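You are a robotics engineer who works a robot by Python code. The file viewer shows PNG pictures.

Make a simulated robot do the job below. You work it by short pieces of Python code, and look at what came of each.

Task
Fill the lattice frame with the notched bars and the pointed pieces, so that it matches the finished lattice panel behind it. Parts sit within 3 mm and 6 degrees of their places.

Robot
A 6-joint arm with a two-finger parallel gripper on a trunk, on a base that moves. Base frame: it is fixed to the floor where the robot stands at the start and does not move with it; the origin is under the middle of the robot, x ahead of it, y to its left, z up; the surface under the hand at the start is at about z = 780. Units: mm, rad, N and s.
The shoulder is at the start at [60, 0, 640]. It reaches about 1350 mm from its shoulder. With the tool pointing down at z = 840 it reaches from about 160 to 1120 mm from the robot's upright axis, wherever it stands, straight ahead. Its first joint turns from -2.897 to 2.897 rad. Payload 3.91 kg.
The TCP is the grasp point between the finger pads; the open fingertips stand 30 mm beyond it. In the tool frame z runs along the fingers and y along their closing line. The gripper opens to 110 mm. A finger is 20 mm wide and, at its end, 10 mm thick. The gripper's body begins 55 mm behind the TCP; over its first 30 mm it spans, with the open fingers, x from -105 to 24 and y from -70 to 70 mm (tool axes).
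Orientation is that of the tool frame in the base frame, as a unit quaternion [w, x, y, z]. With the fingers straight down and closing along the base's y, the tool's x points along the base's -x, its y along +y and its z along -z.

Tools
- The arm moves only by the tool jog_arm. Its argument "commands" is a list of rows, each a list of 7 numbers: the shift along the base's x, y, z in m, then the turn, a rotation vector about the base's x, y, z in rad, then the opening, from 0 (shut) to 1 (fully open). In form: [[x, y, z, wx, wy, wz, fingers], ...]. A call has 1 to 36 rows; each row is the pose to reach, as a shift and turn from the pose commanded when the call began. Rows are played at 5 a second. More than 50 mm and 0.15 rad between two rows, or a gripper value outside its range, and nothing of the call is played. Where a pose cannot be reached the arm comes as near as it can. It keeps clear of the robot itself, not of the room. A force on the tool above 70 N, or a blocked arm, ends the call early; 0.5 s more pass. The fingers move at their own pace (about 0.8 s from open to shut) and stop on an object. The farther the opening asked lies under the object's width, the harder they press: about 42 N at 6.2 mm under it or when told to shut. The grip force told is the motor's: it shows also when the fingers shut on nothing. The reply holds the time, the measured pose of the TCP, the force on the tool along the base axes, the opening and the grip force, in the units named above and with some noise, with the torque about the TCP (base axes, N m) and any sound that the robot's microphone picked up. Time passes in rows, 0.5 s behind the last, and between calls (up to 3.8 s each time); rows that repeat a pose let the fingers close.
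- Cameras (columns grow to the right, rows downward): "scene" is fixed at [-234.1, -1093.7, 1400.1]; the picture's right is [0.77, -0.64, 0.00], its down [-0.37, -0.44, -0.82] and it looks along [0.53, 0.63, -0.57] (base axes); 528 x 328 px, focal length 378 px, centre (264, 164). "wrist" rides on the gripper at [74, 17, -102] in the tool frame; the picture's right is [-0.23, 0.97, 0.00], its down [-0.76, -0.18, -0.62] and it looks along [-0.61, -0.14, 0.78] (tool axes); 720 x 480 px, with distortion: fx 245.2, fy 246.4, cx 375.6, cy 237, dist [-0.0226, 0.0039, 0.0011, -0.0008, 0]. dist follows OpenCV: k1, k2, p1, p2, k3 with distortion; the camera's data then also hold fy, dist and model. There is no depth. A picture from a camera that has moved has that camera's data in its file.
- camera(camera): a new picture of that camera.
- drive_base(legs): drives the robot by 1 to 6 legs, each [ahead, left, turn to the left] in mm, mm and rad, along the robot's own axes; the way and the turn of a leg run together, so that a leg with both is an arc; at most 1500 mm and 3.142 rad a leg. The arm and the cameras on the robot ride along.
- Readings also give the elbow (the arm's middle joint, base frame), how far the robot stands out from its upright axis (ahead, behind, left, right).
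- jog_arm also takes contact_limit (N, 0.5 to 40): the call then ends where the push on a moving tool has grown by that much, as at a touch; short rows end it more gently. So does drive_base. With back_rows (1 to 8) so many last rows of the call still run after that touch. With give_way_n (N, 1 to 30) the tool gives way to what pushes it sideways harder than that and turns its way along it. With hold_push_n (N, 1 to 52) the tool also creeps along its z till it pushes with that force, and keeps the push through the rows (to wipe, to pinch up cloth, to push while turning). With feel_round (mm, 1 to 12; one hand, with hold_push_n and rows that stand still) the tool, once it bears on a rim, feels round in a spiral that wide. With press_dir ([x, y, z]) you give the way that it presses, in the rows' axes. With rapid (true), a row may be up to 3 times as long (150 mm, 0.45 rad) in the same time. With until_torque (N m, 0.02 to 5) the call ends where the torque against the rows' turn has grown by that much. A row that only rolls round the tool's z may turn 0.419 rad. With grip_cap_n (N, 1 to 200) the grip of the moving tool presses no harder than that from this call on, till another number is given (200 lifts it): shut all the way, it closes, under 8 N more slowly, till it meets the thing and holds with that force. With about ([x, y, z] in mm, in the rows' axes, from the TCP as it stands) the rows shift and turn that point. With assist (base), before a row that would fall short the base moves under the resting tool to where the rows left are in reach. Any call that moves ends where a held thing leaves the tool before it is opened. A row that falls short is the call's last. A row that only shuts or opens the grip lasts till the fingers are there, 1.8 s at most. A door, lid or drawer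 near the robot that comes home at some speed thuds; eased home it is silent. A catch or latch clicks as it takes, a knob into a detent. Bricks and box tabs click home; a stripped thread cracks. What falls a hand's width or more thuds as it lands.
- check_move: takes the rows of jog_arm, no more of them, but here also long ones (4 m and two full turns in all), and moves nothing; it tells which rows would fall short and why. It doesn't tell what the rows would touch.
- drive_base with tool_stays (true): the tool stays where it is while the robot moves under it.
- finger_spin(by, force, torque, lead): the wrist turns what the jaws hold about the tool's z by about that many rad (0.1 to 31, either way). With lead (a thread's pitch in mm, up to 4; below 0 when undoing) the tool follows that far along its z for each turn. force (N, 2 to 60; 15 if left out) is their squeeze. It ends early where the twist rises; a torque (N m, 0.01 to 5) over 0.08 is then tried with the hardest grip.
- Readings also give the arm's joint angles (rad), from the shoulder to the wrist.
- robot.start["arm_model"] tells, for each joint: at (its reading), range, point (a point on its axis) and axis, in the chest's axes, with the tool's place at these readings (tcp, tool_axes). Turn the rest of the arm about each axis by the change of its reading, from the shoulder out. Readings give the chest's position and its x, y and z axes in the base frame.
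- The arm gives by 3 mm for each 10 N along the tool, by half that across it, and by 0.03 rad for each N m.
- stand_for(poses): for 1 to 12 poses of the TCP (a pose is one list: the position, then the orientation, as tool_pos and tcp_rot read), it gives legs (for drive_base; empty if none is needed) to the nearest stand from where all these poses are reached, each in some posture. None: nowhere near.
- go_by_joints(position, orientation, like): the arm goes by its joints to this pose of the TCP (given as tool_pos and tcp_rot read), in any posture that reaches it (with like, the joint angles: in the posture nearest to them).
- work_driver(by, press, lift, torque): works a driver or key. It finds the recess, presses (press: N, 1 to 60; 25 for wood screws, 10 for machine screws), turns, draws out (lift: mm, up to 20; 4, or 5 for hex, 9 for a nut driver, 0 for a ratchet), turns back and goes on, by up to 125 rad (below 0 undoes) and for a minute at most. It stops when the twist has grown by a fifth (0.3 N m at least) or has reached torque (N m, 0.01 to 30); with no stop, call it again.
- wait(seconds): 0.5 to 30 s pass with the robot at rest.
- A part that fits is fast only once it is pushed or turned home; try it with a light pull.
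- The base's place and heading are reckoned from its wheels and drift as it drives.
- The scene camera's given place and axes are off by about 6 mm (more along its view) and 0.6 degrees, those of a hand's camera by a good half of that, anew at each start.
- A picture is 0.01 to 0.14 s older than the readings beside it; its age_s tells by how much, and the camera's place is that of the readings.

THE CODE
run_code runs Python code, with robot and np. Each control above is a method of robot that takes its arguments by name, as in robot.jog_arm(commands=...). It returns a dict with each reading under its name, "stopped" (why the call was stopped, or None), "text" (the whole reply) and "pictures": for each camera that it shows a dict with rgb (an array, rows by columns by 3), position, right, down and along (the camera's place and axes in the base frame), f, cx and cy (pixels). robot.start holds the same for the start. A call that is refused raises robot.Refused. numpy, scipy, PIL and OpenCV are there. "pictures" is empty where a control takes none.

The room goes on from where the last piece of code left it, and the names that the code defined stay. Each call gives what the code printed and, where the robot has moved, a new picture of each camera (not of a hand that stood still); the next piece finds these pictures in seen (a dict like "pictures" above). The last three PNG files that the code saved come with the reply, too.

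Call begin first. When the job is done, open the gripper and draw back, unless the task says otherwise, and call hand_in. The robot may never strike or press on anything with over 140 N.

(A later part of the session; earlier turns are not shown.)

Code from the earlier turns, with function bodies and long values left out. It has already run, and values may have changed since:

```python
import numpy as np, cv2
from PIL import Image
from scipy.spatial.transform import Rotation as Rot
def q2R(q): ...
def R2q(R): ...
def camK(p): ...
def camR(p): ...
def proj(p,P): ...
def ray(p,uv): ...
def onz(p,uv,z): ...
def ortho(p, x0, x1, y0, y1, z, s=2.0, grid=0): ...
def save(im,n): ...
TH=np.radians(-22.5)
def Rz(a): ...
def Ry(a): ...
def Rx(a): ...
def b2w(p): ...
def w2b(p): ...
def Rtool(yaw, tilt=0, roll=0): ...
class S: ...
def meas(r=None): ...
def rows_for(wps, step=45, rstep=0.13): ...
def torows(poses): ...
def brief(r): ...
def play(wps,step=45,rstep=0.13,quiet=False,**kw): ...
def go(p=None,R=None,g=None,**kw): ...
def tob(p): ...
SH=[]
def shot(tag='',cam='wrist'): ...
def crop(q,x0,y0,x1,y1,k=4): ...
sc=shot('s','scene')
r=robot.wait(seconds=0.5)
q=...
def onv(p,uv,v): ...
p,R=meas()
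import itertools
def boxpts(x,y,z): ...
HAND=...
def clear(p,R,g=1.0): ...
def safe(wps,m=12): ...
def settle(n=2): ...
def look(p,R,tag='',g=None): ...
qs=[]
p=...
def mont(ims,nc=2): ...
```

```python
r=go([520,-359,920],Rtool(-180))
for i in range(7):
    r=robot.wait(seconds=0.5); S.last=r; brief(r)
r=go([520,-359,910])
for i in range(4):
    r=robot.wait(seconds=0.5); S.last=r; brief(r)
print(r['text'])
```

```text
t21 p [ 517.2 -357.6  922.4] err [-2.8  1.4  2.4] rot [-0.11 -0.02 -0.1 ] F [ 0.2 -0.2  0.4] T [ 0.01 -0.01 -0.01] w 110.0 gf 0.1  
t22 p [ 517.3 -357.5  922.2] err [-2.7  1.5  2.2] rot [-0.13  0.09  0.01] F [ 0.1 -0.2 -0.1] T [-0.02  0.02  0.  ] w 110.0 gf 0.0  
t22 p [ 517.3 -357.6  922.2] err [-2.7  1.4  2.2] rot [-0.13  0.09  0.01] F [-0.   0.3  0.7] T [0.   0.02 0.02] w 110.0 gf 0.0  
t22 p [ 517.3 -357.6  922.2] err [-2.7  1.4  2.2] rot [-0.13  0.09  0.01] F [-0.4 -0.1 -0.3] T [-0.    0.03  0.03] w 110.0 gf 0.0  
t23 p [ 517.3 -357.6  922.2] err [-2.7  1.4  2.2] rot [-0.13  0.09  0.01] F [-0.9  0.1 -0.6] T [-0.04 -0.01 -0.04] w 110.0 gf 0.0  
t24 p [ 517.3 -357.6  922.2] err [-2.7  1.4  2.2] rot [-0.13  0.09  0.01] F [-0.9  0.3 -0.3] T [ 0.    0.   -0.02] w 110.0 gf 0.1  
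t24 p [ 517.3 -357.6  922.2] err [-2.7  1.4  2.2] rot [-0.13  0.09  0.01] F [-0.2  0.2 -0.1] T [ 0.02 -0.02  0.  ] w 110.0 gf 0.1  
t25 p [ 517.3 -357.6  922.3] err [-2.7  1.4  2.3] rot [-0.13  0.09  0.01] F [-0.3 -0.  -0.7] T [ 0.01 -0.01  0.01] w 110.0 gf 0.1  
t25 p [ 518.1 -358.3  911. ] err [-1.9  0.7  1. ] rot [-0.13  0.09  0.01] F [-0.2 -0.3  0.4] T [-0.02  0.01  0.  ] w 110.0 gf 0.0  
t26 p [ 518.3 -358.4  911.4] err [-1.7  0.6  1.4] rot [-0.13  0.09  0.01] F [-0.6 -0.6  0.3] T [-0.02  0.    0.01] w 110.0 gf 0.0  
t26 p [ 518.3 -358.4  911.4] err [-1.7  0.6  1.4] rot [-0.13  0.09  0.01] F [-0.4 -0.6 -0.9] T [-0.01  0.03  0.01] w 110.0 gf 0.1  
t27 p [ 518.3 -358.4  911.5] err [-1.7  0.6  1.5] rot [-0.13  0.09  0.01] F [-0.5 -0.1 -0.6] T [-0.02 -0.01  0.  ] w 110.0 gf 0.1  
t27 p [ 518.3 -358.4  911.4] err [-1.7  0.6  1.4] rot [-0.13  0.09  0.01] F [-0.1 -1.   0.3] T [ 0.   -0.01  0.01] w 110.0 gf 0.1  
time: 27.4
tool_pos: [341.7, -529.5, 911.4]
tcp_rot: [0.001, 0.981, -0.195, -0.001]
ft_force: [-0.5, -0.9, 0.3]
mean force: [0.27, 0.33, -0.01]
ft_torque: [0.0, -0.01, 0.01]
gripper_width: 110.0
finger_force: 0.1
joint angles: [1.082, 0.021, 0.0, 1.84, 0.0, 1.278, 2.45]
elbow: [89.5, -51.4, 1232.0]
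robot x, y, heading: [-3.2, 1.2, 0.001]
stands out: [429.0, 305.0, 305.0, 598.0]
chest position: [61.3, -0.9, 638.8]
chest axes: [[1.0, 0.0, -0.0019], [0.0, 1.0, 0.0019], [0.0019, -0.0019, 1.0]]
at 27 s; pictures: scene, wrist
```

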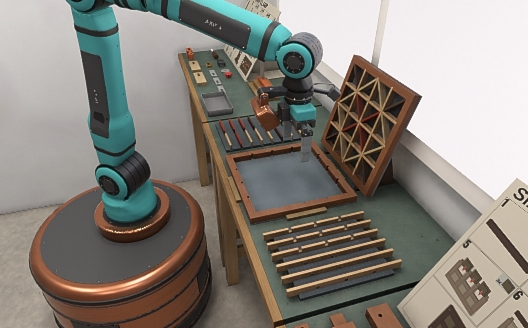

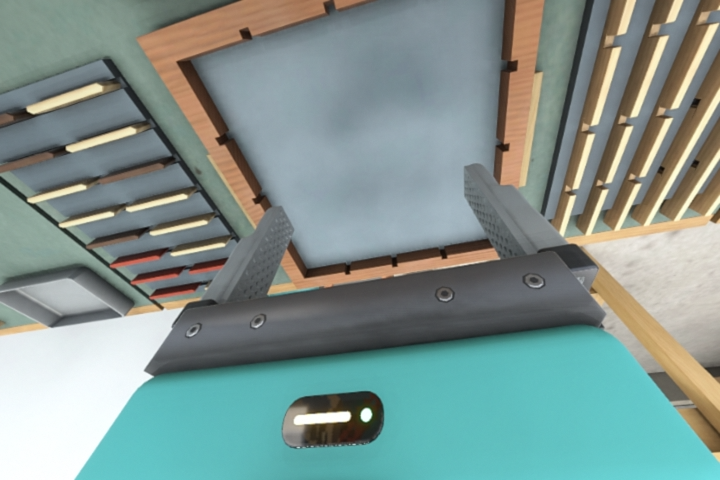

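```python
from scipy.optimize import least_squares
from scipy.ndimage import map_coordinates, gaussian_filter1d
qs.append(shot('frame'))
MASK=np.ones((480,720),np.uint8)
cv2.fillPoly(MASK,[np.array([(0,480),(60,480),(140,370),(178,305),(200,292),(232,238),(250,230),(262,205),(284,201),(299,225),(272,290),(494,254),(458,200),(459,160),(484,160),(502,181),(520,182),(570,240),(602,258),(610,325),(720,440),(720,480)])],0)
def corr(q,h,e=None):
    # h: camera-frame correction (3 shift mm, 3 rot mrad)
    C=camR(q); o=dict(q)
    o['position']=q['position']+np.asarray(h[:3])@C
    C2=Rot.from_rotvec(np.asarray(h[3:6])/1000).as_matrix().T@C
    if len(h)>6:
        o['f']=q['f']+h[6]; o['fy']=q['fy']+h[6]; o['cx']=q['cx']+h[7]; o['cy']=q['cy']+h[8]
    if e is not None: o['position']=o['position']+e[:3]
    o['right'],o['down'],o['along']=C2
    return o
def lin(rgb): return rgb.astype(np.float32)
def find_edges(q,P,N,chan,rng=4,mask=MASK,minc=6):
    # P 3d points, N 3d outward normals (chan falls along N); returns uv, n, ok
    uv=proj(q,P); T=np.cross(N,[0,0,1.])
    t=proj(q,P+T*0.5)-uv; t/=np.linalg.norm(t,axis=1,keepdims=True)
    n=np.c_[-t[:,1],t[:,0]]; sg=np.sign(((proj(q,P+N*0.5)-uv)*n).sum(1)); n*=sg[:,None]
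    return find_edges2(uv,t,n,chan,rng,mask,minc)
def find_edges2(uv,t,n,chan,rng=4,mask=MASK,minc=6,ts=(-1,0,1)):
    ok=np.isfinite(uv).all(1)&np.isfinite(n).all(1); uv=np.nan_to_num(uv); n=np.nan_to_num(n); t=np.nan_to_num(t)
    ok&=(uv[:,0]>6)&(uv[:,0]<713)&(uv[:,1]>6)&(uv[:,1]<473)
    ui=np.clip(uv.round().astype(int),0,[719,479]); ok&=mask[ui[:,1],ui[:,0]]>0
    d=np.arange(-rng-2,rng+2.01,0.1); pr=0
    for k in ts:
        pts=uv[:,None]+d[None,:,None]*n[:,None]+k*t[:,None]
        pr=pr+map_coordinates(chan,[pts[...,1],pts[...,0]],order=1,mode='nearest')/len(ts)
    gr=-gaussian_filter1d(pr,6,axis=1,order=1)*10
    gr[:,:20]=-99; gr[:,-20:]=-99
    i=gr.argmax(1); m=gr.max(1); ok&=(m>minc)&(i>20)&(i<len(d)-21)
    return uv+d[i][:,None]*n,n,ok
def frame_pts():
    L=[]
    for k in range(4):
        R=Rz(k*np.pi/2)[:2,:2]
        for t in list(np.arange(-128,-60,5))+list(np.arange(60,129,5)): L.append((k,0,t))
        for t in np.arange(-110,111,4):
            if min(abs(t-c) for c in(-60,0,60))>8: L.append((k,1,t))
    return np.array(L,float)
FP=frame_pts()
def frame_model(f,L):
    cu,cv_,z,a,Ho,Hi=f[:6]
    an=L[:,0]*np.pi/2+a/1000; e=np.c_[np.cos(an),np.sin(an),0*an]; t=np.c_[-np.sin(an),np.cos(an),0*an]
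    P=np.array([cu,cv_,z])+e*np.where(L[:,1]==0,Ho,Hi)[:,None]+t*L[:,2:3]
    return P,e*np.where(L[:,1]==0,1,-1)[:,None]
f=np.array([499,-359,802,0,135,117.]); h=np.zeros(6)
def fitframe(qs,f,h,rngs=(8,4,2.5,2)):
  for rng in rngs:
    obs=[]
    for q in qs:
        P,N=frame_model(f,FP); im=lin(q['rgb'])
        uv,n,ok=find_edges(corr(q,h),P,N,im[...,0]-(0.5*im[...,2] if rng>3 else 0),rng)
        obs.append((FP[ok],uv[ok],n[ok]))
    def res(x,sp=False):
        o=[((proj(corr(q,x[6:]),frame_model(x[:6],L)[0])-uv)*n).sum(1) for q,(L,uv,n) in zip(qs,obs)]
        return o if sp else np.nan_to_num(np.concatenate(o))
    sol=least_squares(res,np.r_[f,h],loss='soft_l1',f_scale=0.3)
    f,h=sol.x[:6],sol.x[6:]
    print(rng,np.round(f,2),np.round(h,2),'med',np.median(abs(sol.fun)).round(3),len(sol.fun))
  print([np.median(abs(o)).round(2) for o in res(sol.x,True)])
  J=sol.jac; print('sd',np.sqrt(np.diag(np.linalg.inv(J.T@J))).round(2)*0.3)
  return f,h,obs
f,h,obs=fitframe(qs,f,h)
f9,h9,_=fitframe(qs,f,np.r_[h,0,0,0],(2,2))
```

```text
8 [ 498.52 -353.36  801.59   -6.55  136.89  118.62] [ 2.82  0.35 -4.53  0.45 -0.12  0.83] med 0.383 1654
4 [ 498.64 -353.05  800.14   -7.18  136.94  118.66] [ 3.52 -0.88 -3.63 -1.03 -1.62  1.33] med 0.416 1919
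2.5 [ 498.65 -353.05  800.23   -7.03  136.89  118.7 ] [ 3.46 -0.8  -3.71 -1.07 -1.45  1.35] med 0.417 1915
2 [ 498.66 -353.07  800.43   -6.89  136.85  118.67] [ 3.38 -0.56 -3.78 -0.64 -1.22  1.21] med 0.412 1896
[np.float64(0.27), np.float64(0.63), np.float64(0.2), np.float64(0.19), np.float64(0.45), np.float64(0.71), np.float64(0.12), np.float64(0.86), np.float64(0.4), np.float64(0.2), np.float64(0.8)]
sd [0.018 0.018 0.246 0.411 0.057 0.051 0.102 0.21  0.147 0.375 0.327 0.378]
2 [ 498.68 -353.12  804.27   -5.46  136.73  118.6 ] [ 3.61  1.93 -3.26  4.22  1.61  0.45 -3.31  1.01 -0.81] med 0.342 1894
2 [ 498.68 -353.09  804.07   -5.27  136.77  118.64] [ 3.68  1.68 -3.13  3.92  1.68  0.39 -3.38  1.08 -0.86] med 0.319 1899
[np.float64(0.18), np.float64(0.22), np.float64(0.27), np.float64(0.3), np.float64(0.3), np.float64(0.72), np.float64(0.21), np.float64(0.62), np.float64(0.59), np.float64(0.11), np.float64(0.6)]
sd [0.015 0.018 0.309 0.309 0.063 0.054 0.111 0.243 0.159 0.69  0.351 0.294
 0.171 0.084 0.198]
at 27 s; pictures: none, as the robot has not moved
```

```python
def corr2(q,h,e):
    o=corr(q,h); o['position']=o['position']+e[:3]
    C=camR(o)@Rot.from_rotvec(np.asarray(e[3:6])/1000).as_matrix().T
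    o['right'],o['down'],o['along']=C
    return o
def fit2(qs,f,h,E=None,sp=0.7,sr=1.5,rngs=(2.5,2)):
  nh=len(h); E=np.zeros((len(qs),6)) if E is None else E
  for rng in rngs:
    obs=[]
    for q,e in zip(qs,E):
        P,N=frame_model(f,FP); im=lin(q['rgb'])
        uv,n,ok=find_edges(corr2(q,h,e),P,N,im[...,0],rng)
        obs.append((FP[ok],uv[ok],n[ok]))
    def res(x,spl=False):
        E=x[6+nh:].reshape(-1,6)
        o=[((proj(corr2(q,x[6:6+nh],e),frame_model(x[:6],L)[0])-uv)*n).sum(1) for q,e,(L,uv,n) in zip(qs,E,obs)]
        return o if spl else np.r_[np.nan_to_num(np.concatenate(o)),(E/np.array([sp]*3+[sr]*3)).ravel()*0.3]
    sol=least_squares(res,np.r_[f,h,E.ravel()],loss='soft_l1',f_scale=0.3)
    f,h,E=sol.x[:6],sol.x[6:6+nh],sol.x[6+nh:].reshape(-1,6)
    print(rng,np.round(f,2),np.round(h,2),'med',np.median(abs(sol.fun)).round(3),len(sol.fun))
  for e,o in zip(E,res(sol.x,True)): print(np.round(e,1),np.median(abs(o)).round(2))
  return f,h,E,obs
np.set_printoptions(suppress=True,linewidth=160)
f2,h2,E2,obs=fit2(qs,f,h)
f3,h3,E3,obs=fit2(qs,f9,h9)
```

```text
2.5 [ 498.64 -353.2   800.2    -8.56  136.65  118.51] [ 3.02 -0.29 -3.18  0.87 -0.9   3.8 ] med 0.069 1980
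2 [ 498.65 -353.18  800.41   -8.57  136.6   118.47] [ 2.99 -0.19 -3.28  0.87 -0.76  3.86] med 0.093 1965
[-0.1  0.1  1.2  0.3 -0.5 -0.1] 0.1
[-0.1  0.4 -0.   0.6  1.2  0.1] 0.1
[ 0.3 -0.2  0.2  0.1 -0.8 -0.2] 0.1
[-0.1 -0.1  0.5 -1.4  0.8  1.6] 0.08
[ 0.1  0.2 -1.  -0.5  0.7 -0. ] 0.09
[-0.4 -0.4  0.2 -1.   1.2  0.2] 0.1
[-0.1 -0.3 -0.6  0.4  0.4 -0.7] 0.01
[ 0.2  0.8 -0.5  0.8 -0.8  0.8] 0.02
[ 0.2 -0.   0.5 -2.   0.3 -1.6] 0.1
[ 0.4  0.3  0.2 -0.3  1.7 -0.3] 0.09
[-0.5 -0.8 -1.5 -0.5 -0.3  0.3] 0.09
2.5 [ 498.74 -353.12  800.09   -9.17  136.92  118.73] [ 2.84 -0.39 -2.21  5.67 -1.97  4.48 -0.95 -0.46 -1.35] med 0.064 1974
2 [ 498.74 -353.1   800.34   -8.96  136.84  118.65] [ 2.78 -0.26 -2.35  5.49 -1.68  4.33 -0.88 -0.45 -1.28] med 0.091 1964
[ 0.2  0.   1.   0.2 -0.3 -0.3] 0.1
[-0.3  0.5  0.   0.5  0.3 -0.1] 0.1
[ 0.4 -0.1  0.4  0.6 -0.8 -0.1] 0.1
[-0.2 -0.2  0.6 -1.2  0.4  1.6] 0.01
[ 0.2  0.1 -1.  -0.2  0.4  0.3] 0.09
[-0.4 -0.6  0.2 -0.3  1.1  0.1] 0.1
[-0.2 -0.1 -0.6  0.   0.4 -0.6] 0.01
[ 0.4  0.9 -0.5  1.  -0.4  0.9] 0.02
[ 0.1 -0.1  0.5 -1.5  0.  -1.8] 0.09
[ 0.4  0.4  0.1 -0.1  1.6 -0.3] 0.09
[-0.6 -0.9 -1.5 -0.3 -0.8  0.1] 0.09
at 27 s; pictures: none, as the robot has not moved
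```

```python
f,h,E=f2,h2,E2
# redefine the bench frame so that it is square with the lattice frame
dA=f[3]/1000; Rd=Rz(dA)
TH+=dA; RB=Rz(TH)
S.p=S.p@Rd; S.R=Rd.T@S.R
for q in SH:
    for k in('position','right','down','along'): q[k]=q[k]@Rd
f=f.copy(); f[:3]=f[:3]@Rd; f[3]=0
E=np.c_[E[:,:3]@Rd,E[:,3:]@Rd]
print(f,len(SH))
cq=[corr2(q,h,e) for q,e in zip(qs,E)]
def ortho_m(q,*a,**k):
    o=dict(q); o['rgb']=q['rgb']*MASK[...,None]; return ortho(o,*a,**k)
st=np.array([ortho_m(q,350,650,-500,-200,f[2],4.5).astype(float) for q in cq])
st[st.sum(-1)<30]=np.nan
im=np.nan_to_num(np.nanmedian(st,0)).astype(np.uint8)
save(im,'a.png')
```

```text
[ 501.65604756 -348.89117837  800.41354819    0.          136.60442744  118.47226745] 11
at 27 s; pictures: a.png
```

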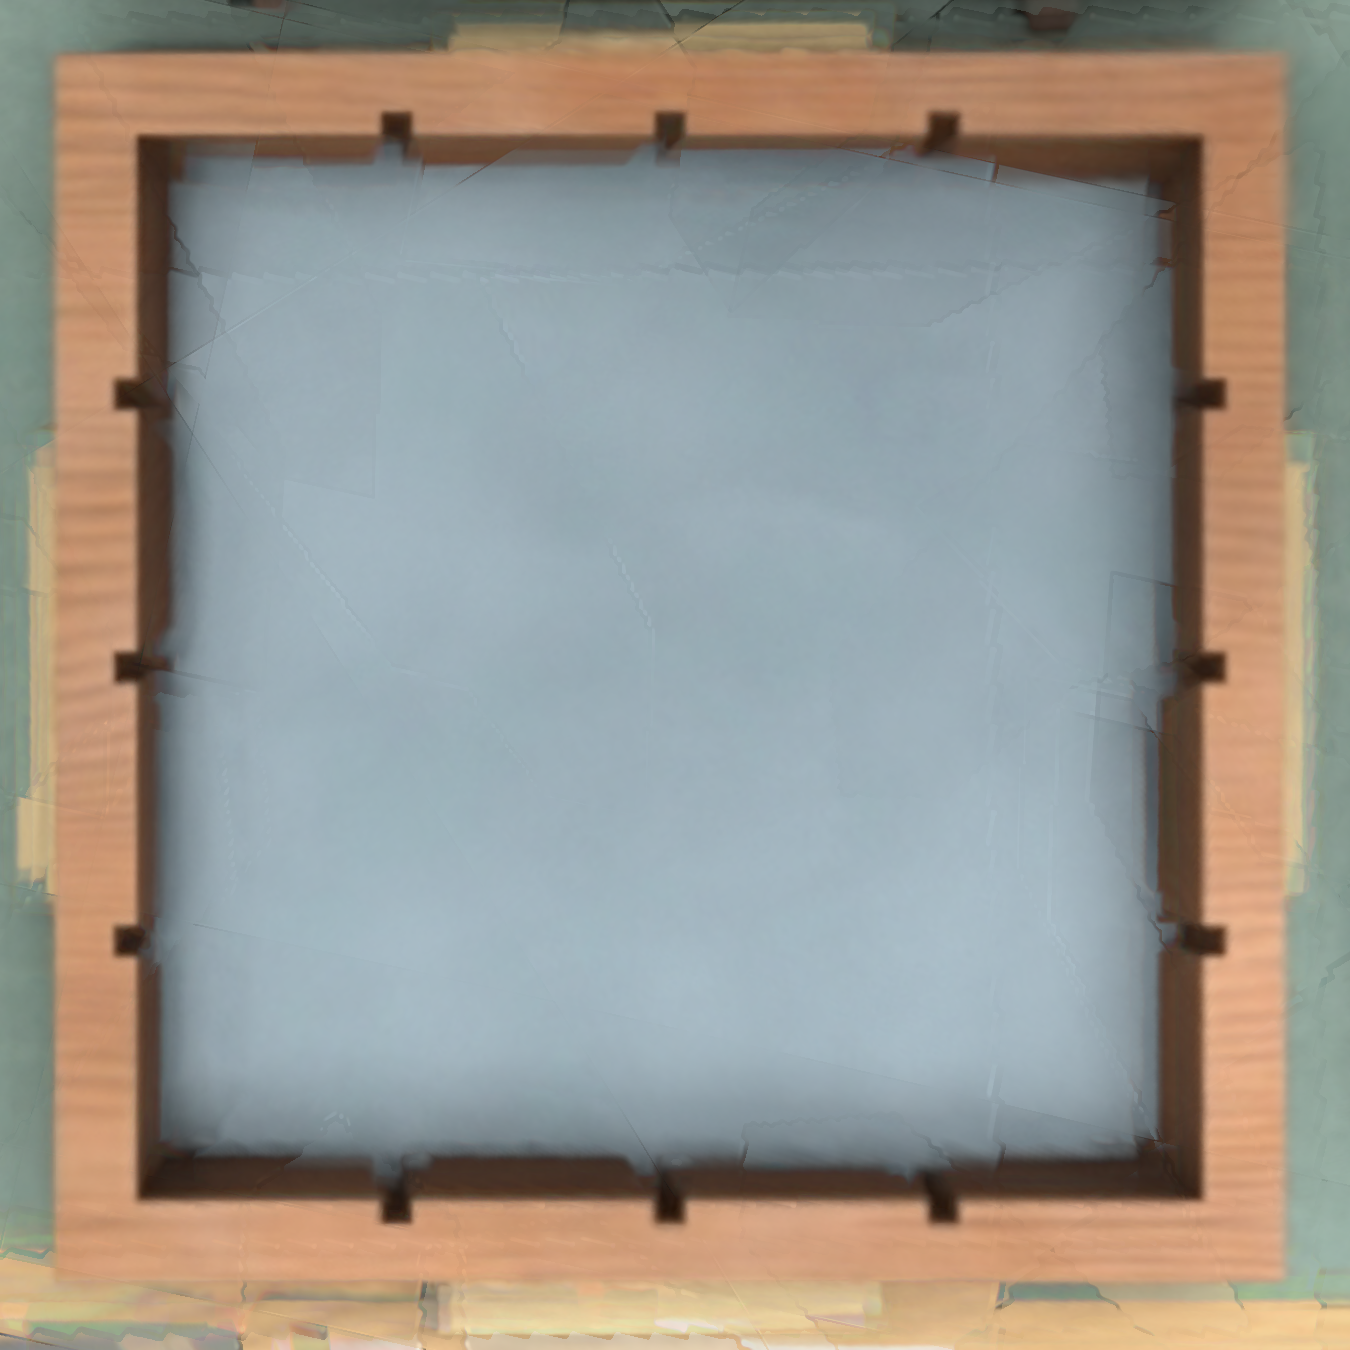

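```python
FC=f[:3].copy(); PITCH=60.8
w=[([500,-349,960],Rtool(-180),1.),([500,-349,960],Rtool(-90),1.),([500,-349,960],Rtool(0),1.)]
print(safe(w)); play(w)
qa=look([540,-349,1000],Rtool(0,-45),'panel')
qb=look([610,-349,960],Rtool(0,-45),'panel')
def orthoplane(q,O,ex,ey,w,hh,s):
    a=(np.arange(int(w*s))+.5)/s-w/2; b=hh/2-(np.arange(int(hh*s))+.5)/s
    A,B=np.meshgrid(a,b); P=np.asarray(O,float)+A[...,None]*np.asarray(ex,float)+B[...,None]*np.asarray(ey,float)
    uv=np.nan_to_num(proj(q,P),nan=-10).astype(np.float32)
    return cv2.remap(np.ascontiguousarray(q['rgb']),uv[...,0],uv[...,1],cv2.INTER_CUBIC)
save(orthoplane(corr(qa,h),[692,-349,932],[0,-1,0],[0.274,0,0.962],320,320,3.5),'a.png')
save(crop(qb,160,0,600,280,3),'b.png')
```

```text
[ 83.9 888.3]
t34 p [ 499.4 -348.8  961.9] err [-0.6  0.2  1.9] rot [-0.16  0.2   0.26] F [ 0.1  0.3 -0.4] T [ 0.01  0.02 -0.02] w 110.0 gf 0.0  
t36 p [ 539.2 -349.1 1000.8] err [-0.8 -0.1  0.8] rot [ 0.09 -0.1  -0.08] F [ 0.5 -0.3 -0.9] T [ 0.01  0.03 -0.03] w 110.0 gf 0.1  
t37 p [ 608.2 -349.2  961.5] err [-1.8 -0.2  1.5] rot [ 0.04  0.15 -0.07] F [ 0.5 -0.9 -0.3] T [ 0.01 -0.01 -0.01] w 110.0 gf 0.1
at 37 s; pictures: scene, wrist, a.png, b.png
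```

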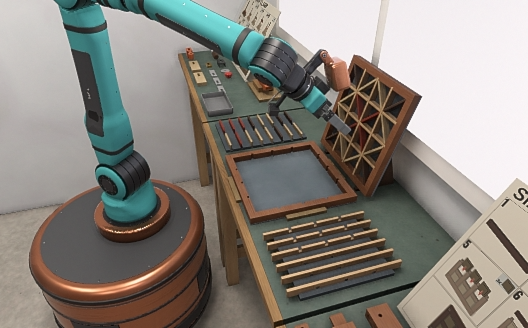

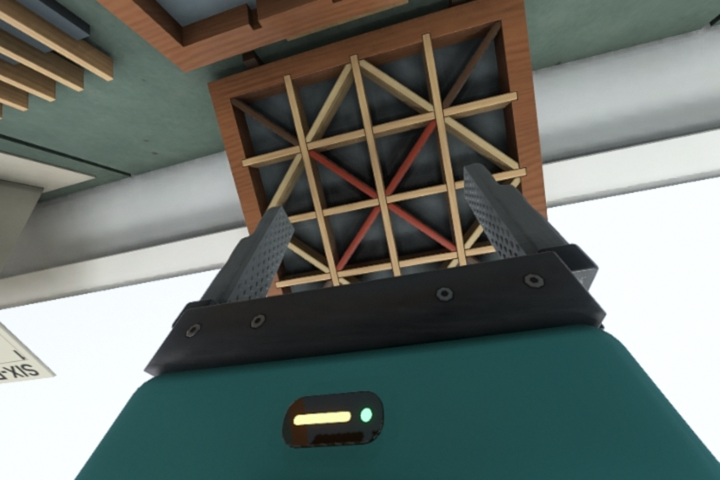

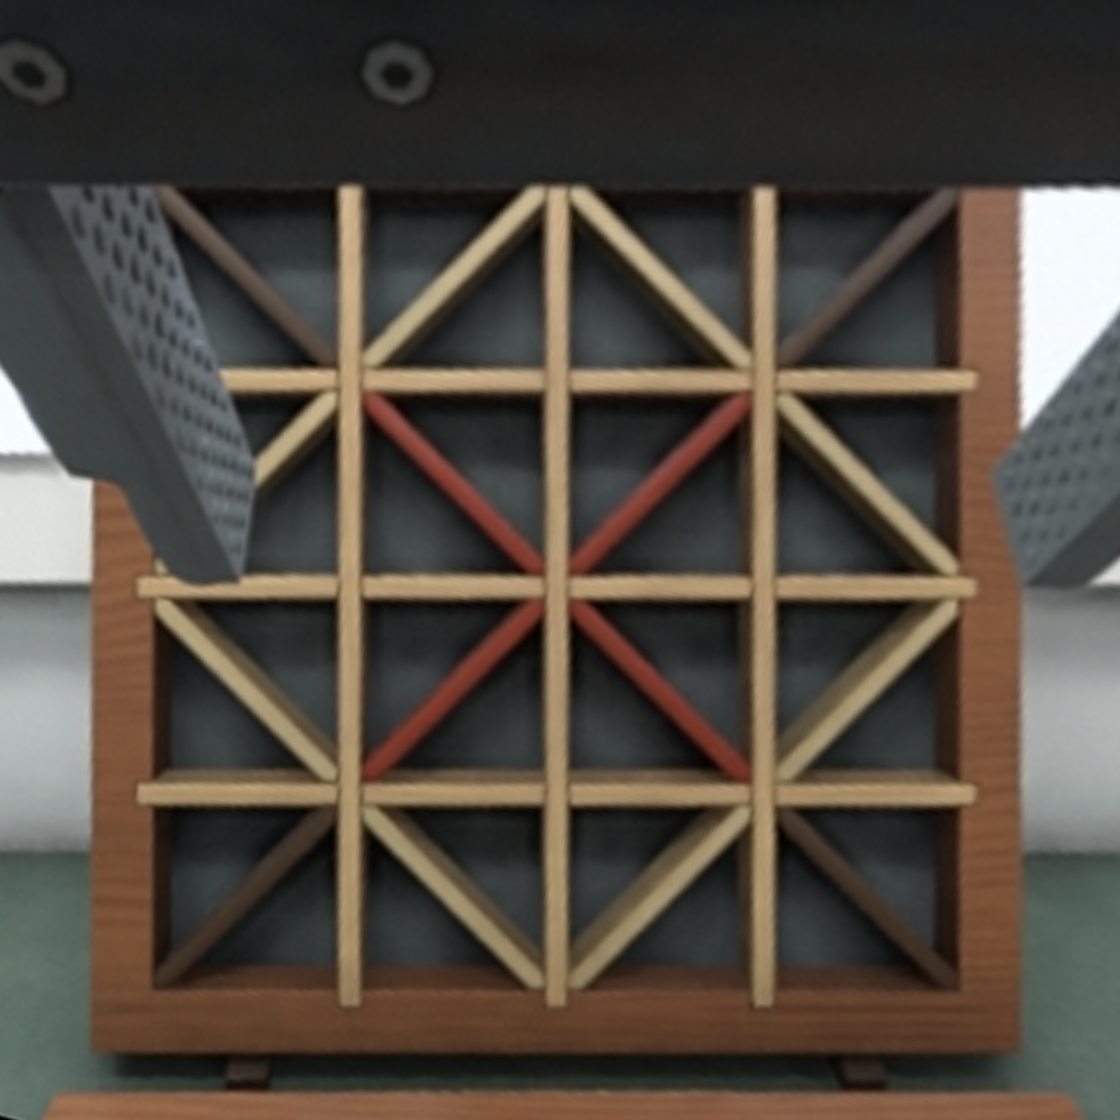

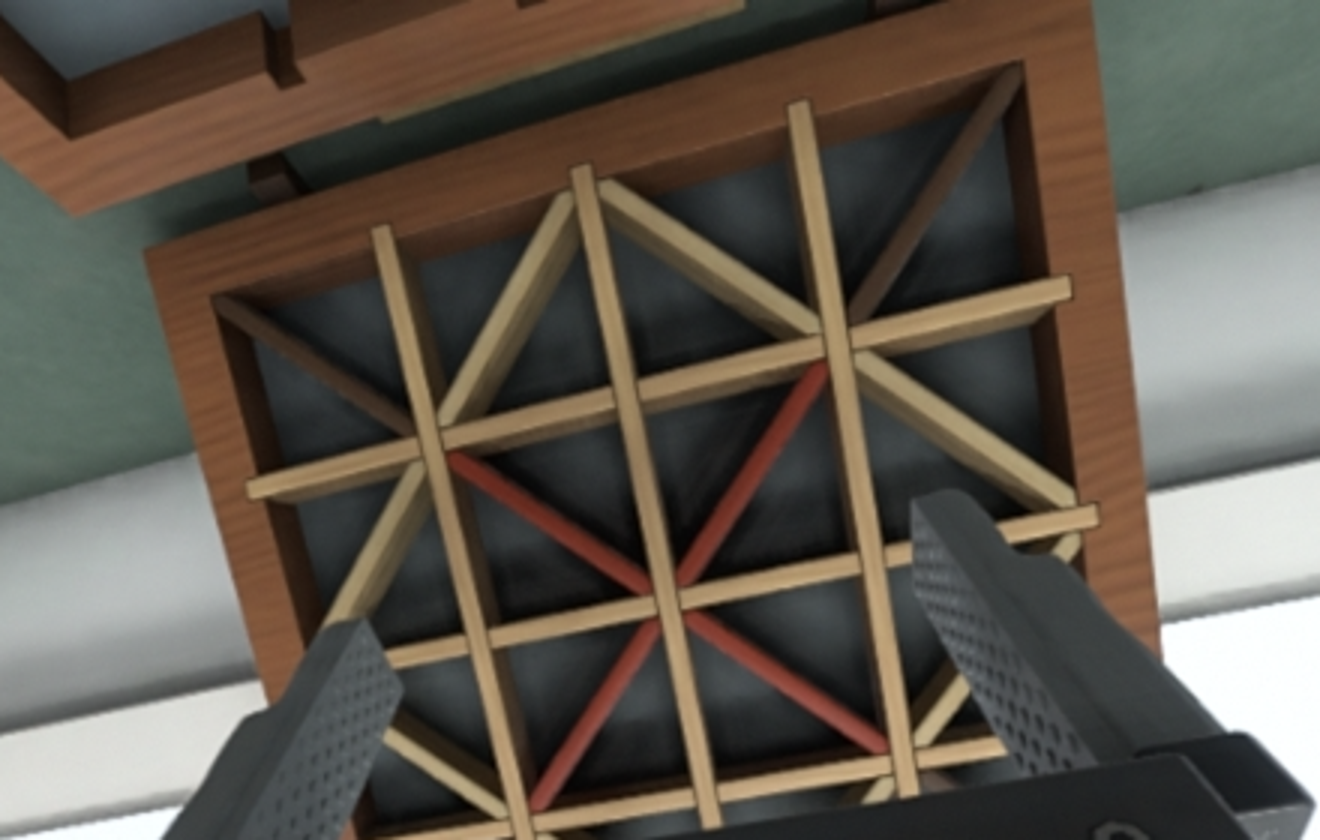

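```python
r=go([520,-349,970],Rtool(0))
qbar=[]
for p,y,t in [([470,-560,940],0,0),([440,-590,890],0,0),([500,-520,880],-90,0),([450,-500,900],-90,-20)]:
    qbar.append(look(p,Rtool(y,t),'bars'))
save(mont([q['rgb'][:330] for q in qbar]),'a.png')
save(crop(qbar[1],160,0,600,280,3),'b.png')
save(crop(qbar[2],60,0,600,280,3),'c.png')
```

```text
t39 p [ 518.3 -348.7  970.7] err [-1.7  0.3  0.7] rot [-0.14  0.09 -0.08] F [-0.4  0.2 -0.8] T [-0.04  0.01  0.  ] w 110.0 gf 0.1  
t41 p [ 469.  -559.1  939.3] err [-1.   0.9 -0.7] rot [ 0.    0.   -0.08] F [ 0.4 -0.3  0.4] T [ 0.06  0.01 -0.01] w 110.0 gf 0.1  
t42 p [ 438.8 -590.8  891.5] err [-1.2 -0.8  1.5] rot [0.09 0.14 0.03] F [ 0.  -0.3  0.5] T [ 0.04 -0.04  0.01] w 110.0 gf 0.0  
t45 p [ 498.2 -518.7  881.2] err [-1.8  1.3  1.2] rot [ 0.13  0.19 -0.26] F [0.3 0.3 0. ] T [ 0.03 -0.02 -0.04] w 110.0 gf 0.1  
t47 p [ 447.9 -499.1  901.5] err [-2.1  0.9  1.5] rot [-0.05 -0.2   0.34] F [0.2 0.1 0. ] T [ 0.02 -0.    0.01] w 110.0 gf 0.1
at 47 s; pictures: scene, wrist, a.png, b.png, c.png
```

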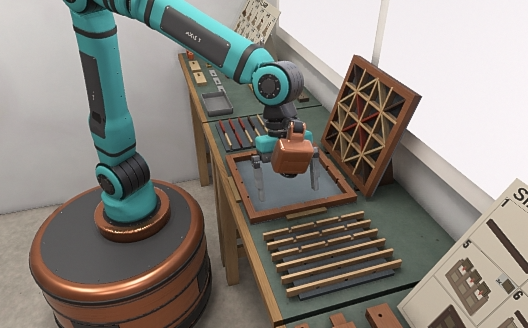

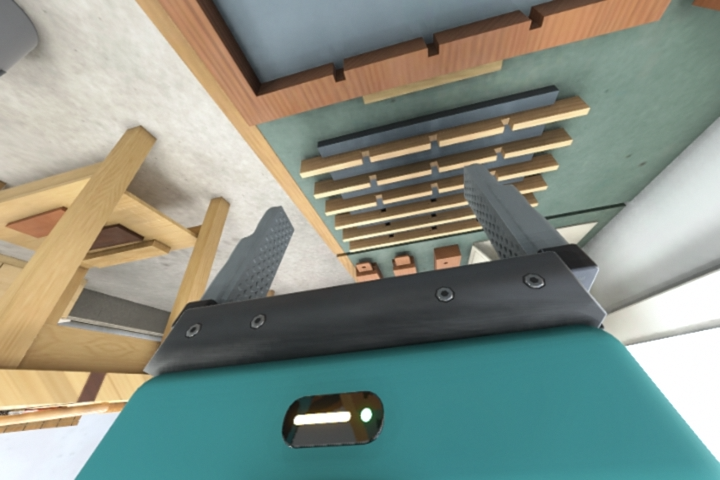

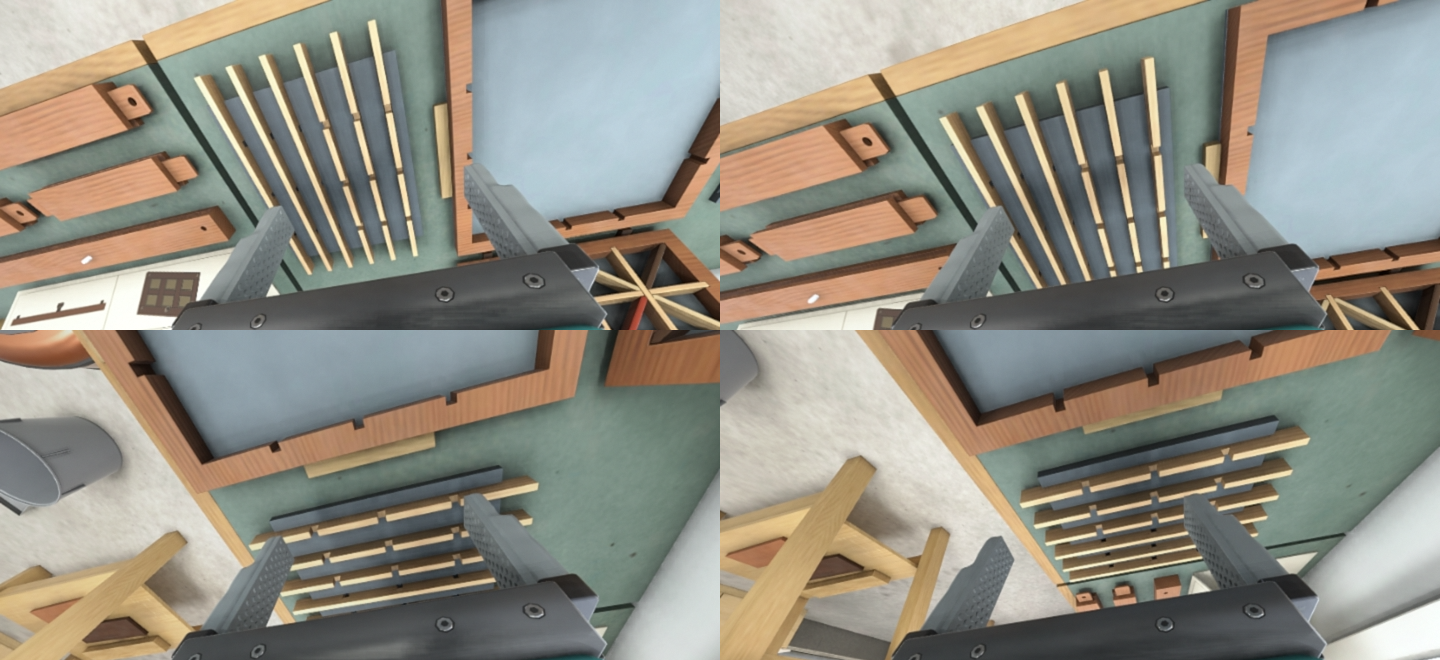

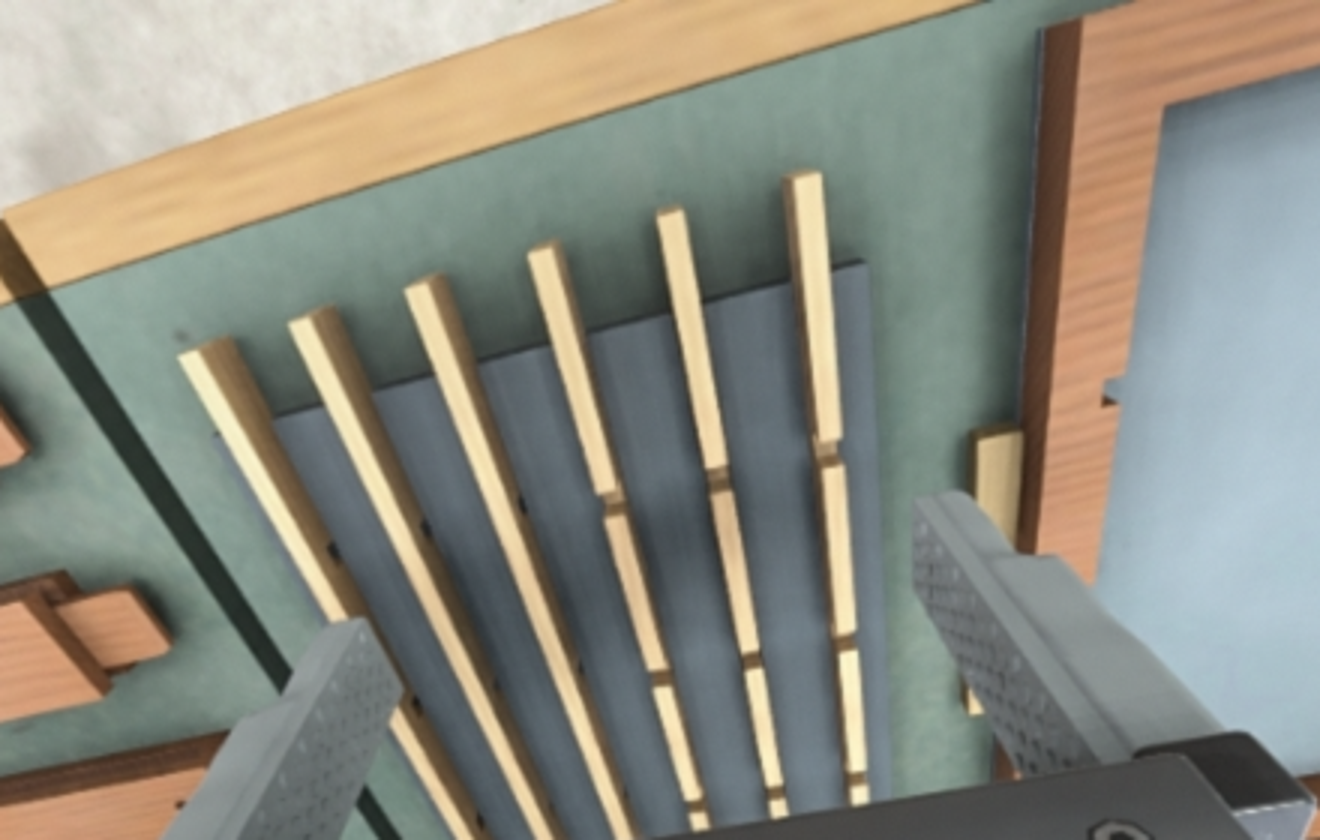

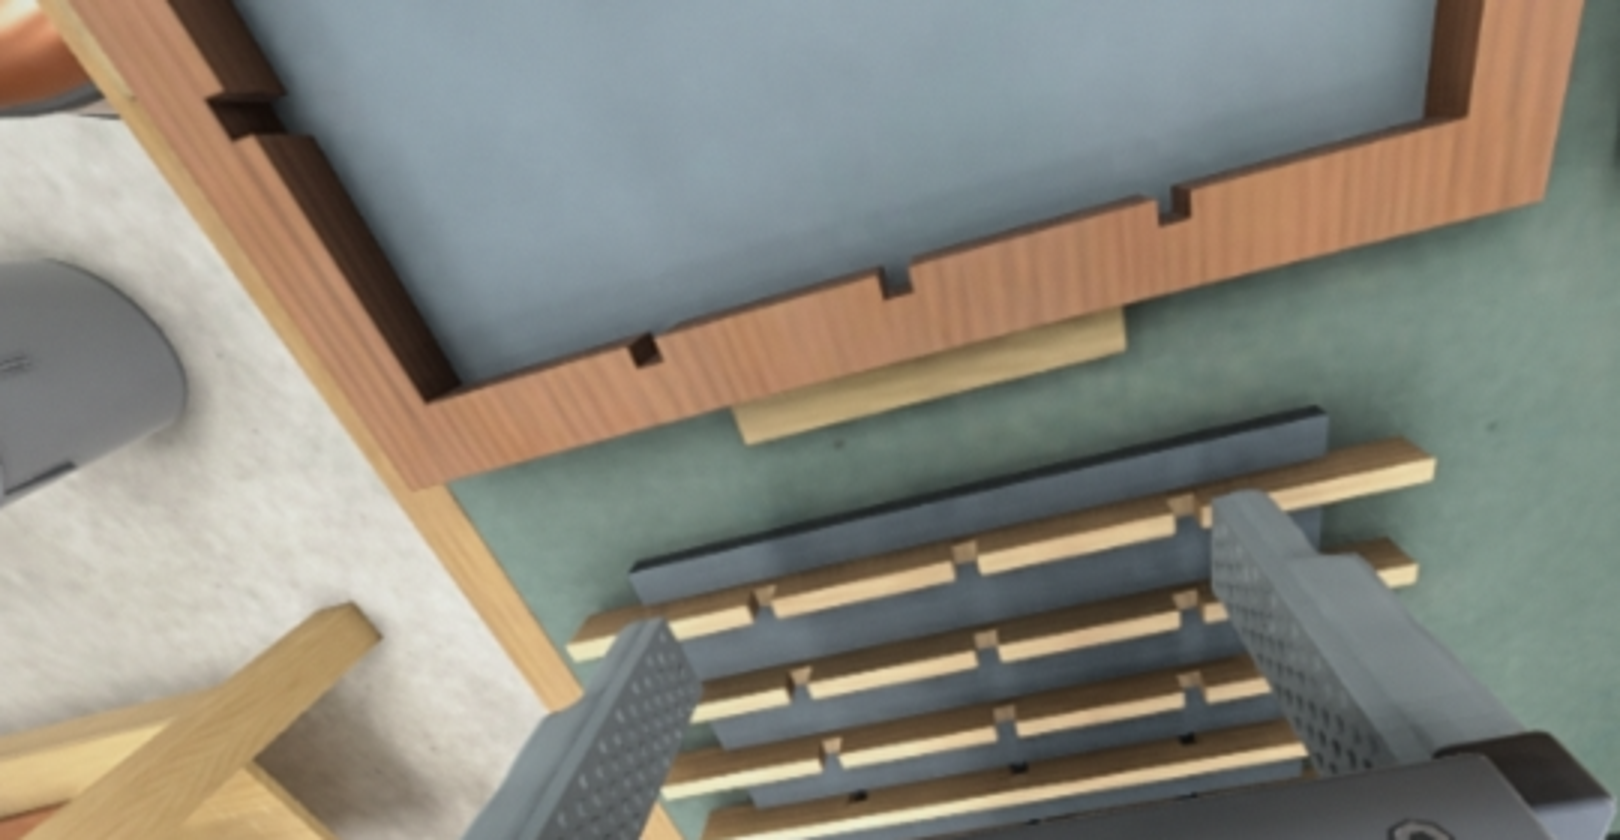

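```python
r=go([470,-400,930],Rtool(-90))
qpc=[]
for p,y,t in [([470,-200,930],-90,0),([470,-130,890],-90,0),([560,-120,890],-90,0),([540,-130,900],-45,0),([540,-130,890],0,0),([450,-130,890],0,0),([440,-120,960],0,10)]:
    qpc.append(look(p,Rtool(y,t),'pcs'))
save(mont([q['rgb'][:330] for q in qpc]),'a.png')
save(crop(qpc[1],160,0,600,280,3),'b.png')
save(crop(qpc[4],160,0,600,280,3),'c.png')
```

```text
t48 p [ 468.4 -401.   930.4] err [-1.6 -1.   0.4] rot [-0.19  0.13  0.15] F [-0.6  0.1 -0.8] T [ 0.01 -0.01  0.01] w 110.0 gf 0.1  
t50 p [ 468.6 -200.2  931. ] err [-1.4 -0.2  1. ] rot [ 0.    0.   -0.01] F [-0.2 -0.6 -0.2] T [ 0.01 -0.01  0.  ] w 110.0 gf 0.0  
t51 p [ 469.2 -131.8  892.1] err [-0.8 -1.8  2.1] rot [ 0.06  0.1  -0.01] F [-0.5  0.6 -0.5] T [0.03 0.01 0.  ] w 110.0 gf 0.1  
t52 p [ 556.6 -120.   891.2] err [-3.4 -0.   1.2] rot [ 0.06  0.1  -0.01] F [ 0.1  0.2 -0.3] T [-0.02  0.01  0.03] w 110.0 gf 0.0  
t54 p [ 537.3 -130.4  900.8] err [-2.7 -0.4  0.8] rot [ 0.11 -0.02  0.01] F [-0.3  0.7 -0.7] T [ 0.01  0.02 -0.01] w 110.0 gf 0.0  
t56 p [ 537.7 -128.   892. ] err [-2.3  2.   2. ] rot [-0.07  0.34 -0.08] F [-0.1  0.4  0.3] T [-0.04 -0.02  0.  ] w 110.0 gf 0.0  
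t58 p [ 449.4 -128.2  892.9] err [-0.6  1.8  2.9] rot [-0.02  0.11  0.15] F [0.4 0.4 0.4] T [ 0.01 -0.01  0.02] w 110.0 gf 0.1  
t59 p [ 439.6 -119.4  964.5] err [-0.4  0.6  4.5] rot [ 0.06 -0.03 -0.29] F [ 0.5 -0.1 -0.4] T [0. 0. 0.] w 110.0 gf 0.0
at 59 s; pictures: scene, wrist, a.png, b.png, c.png
```

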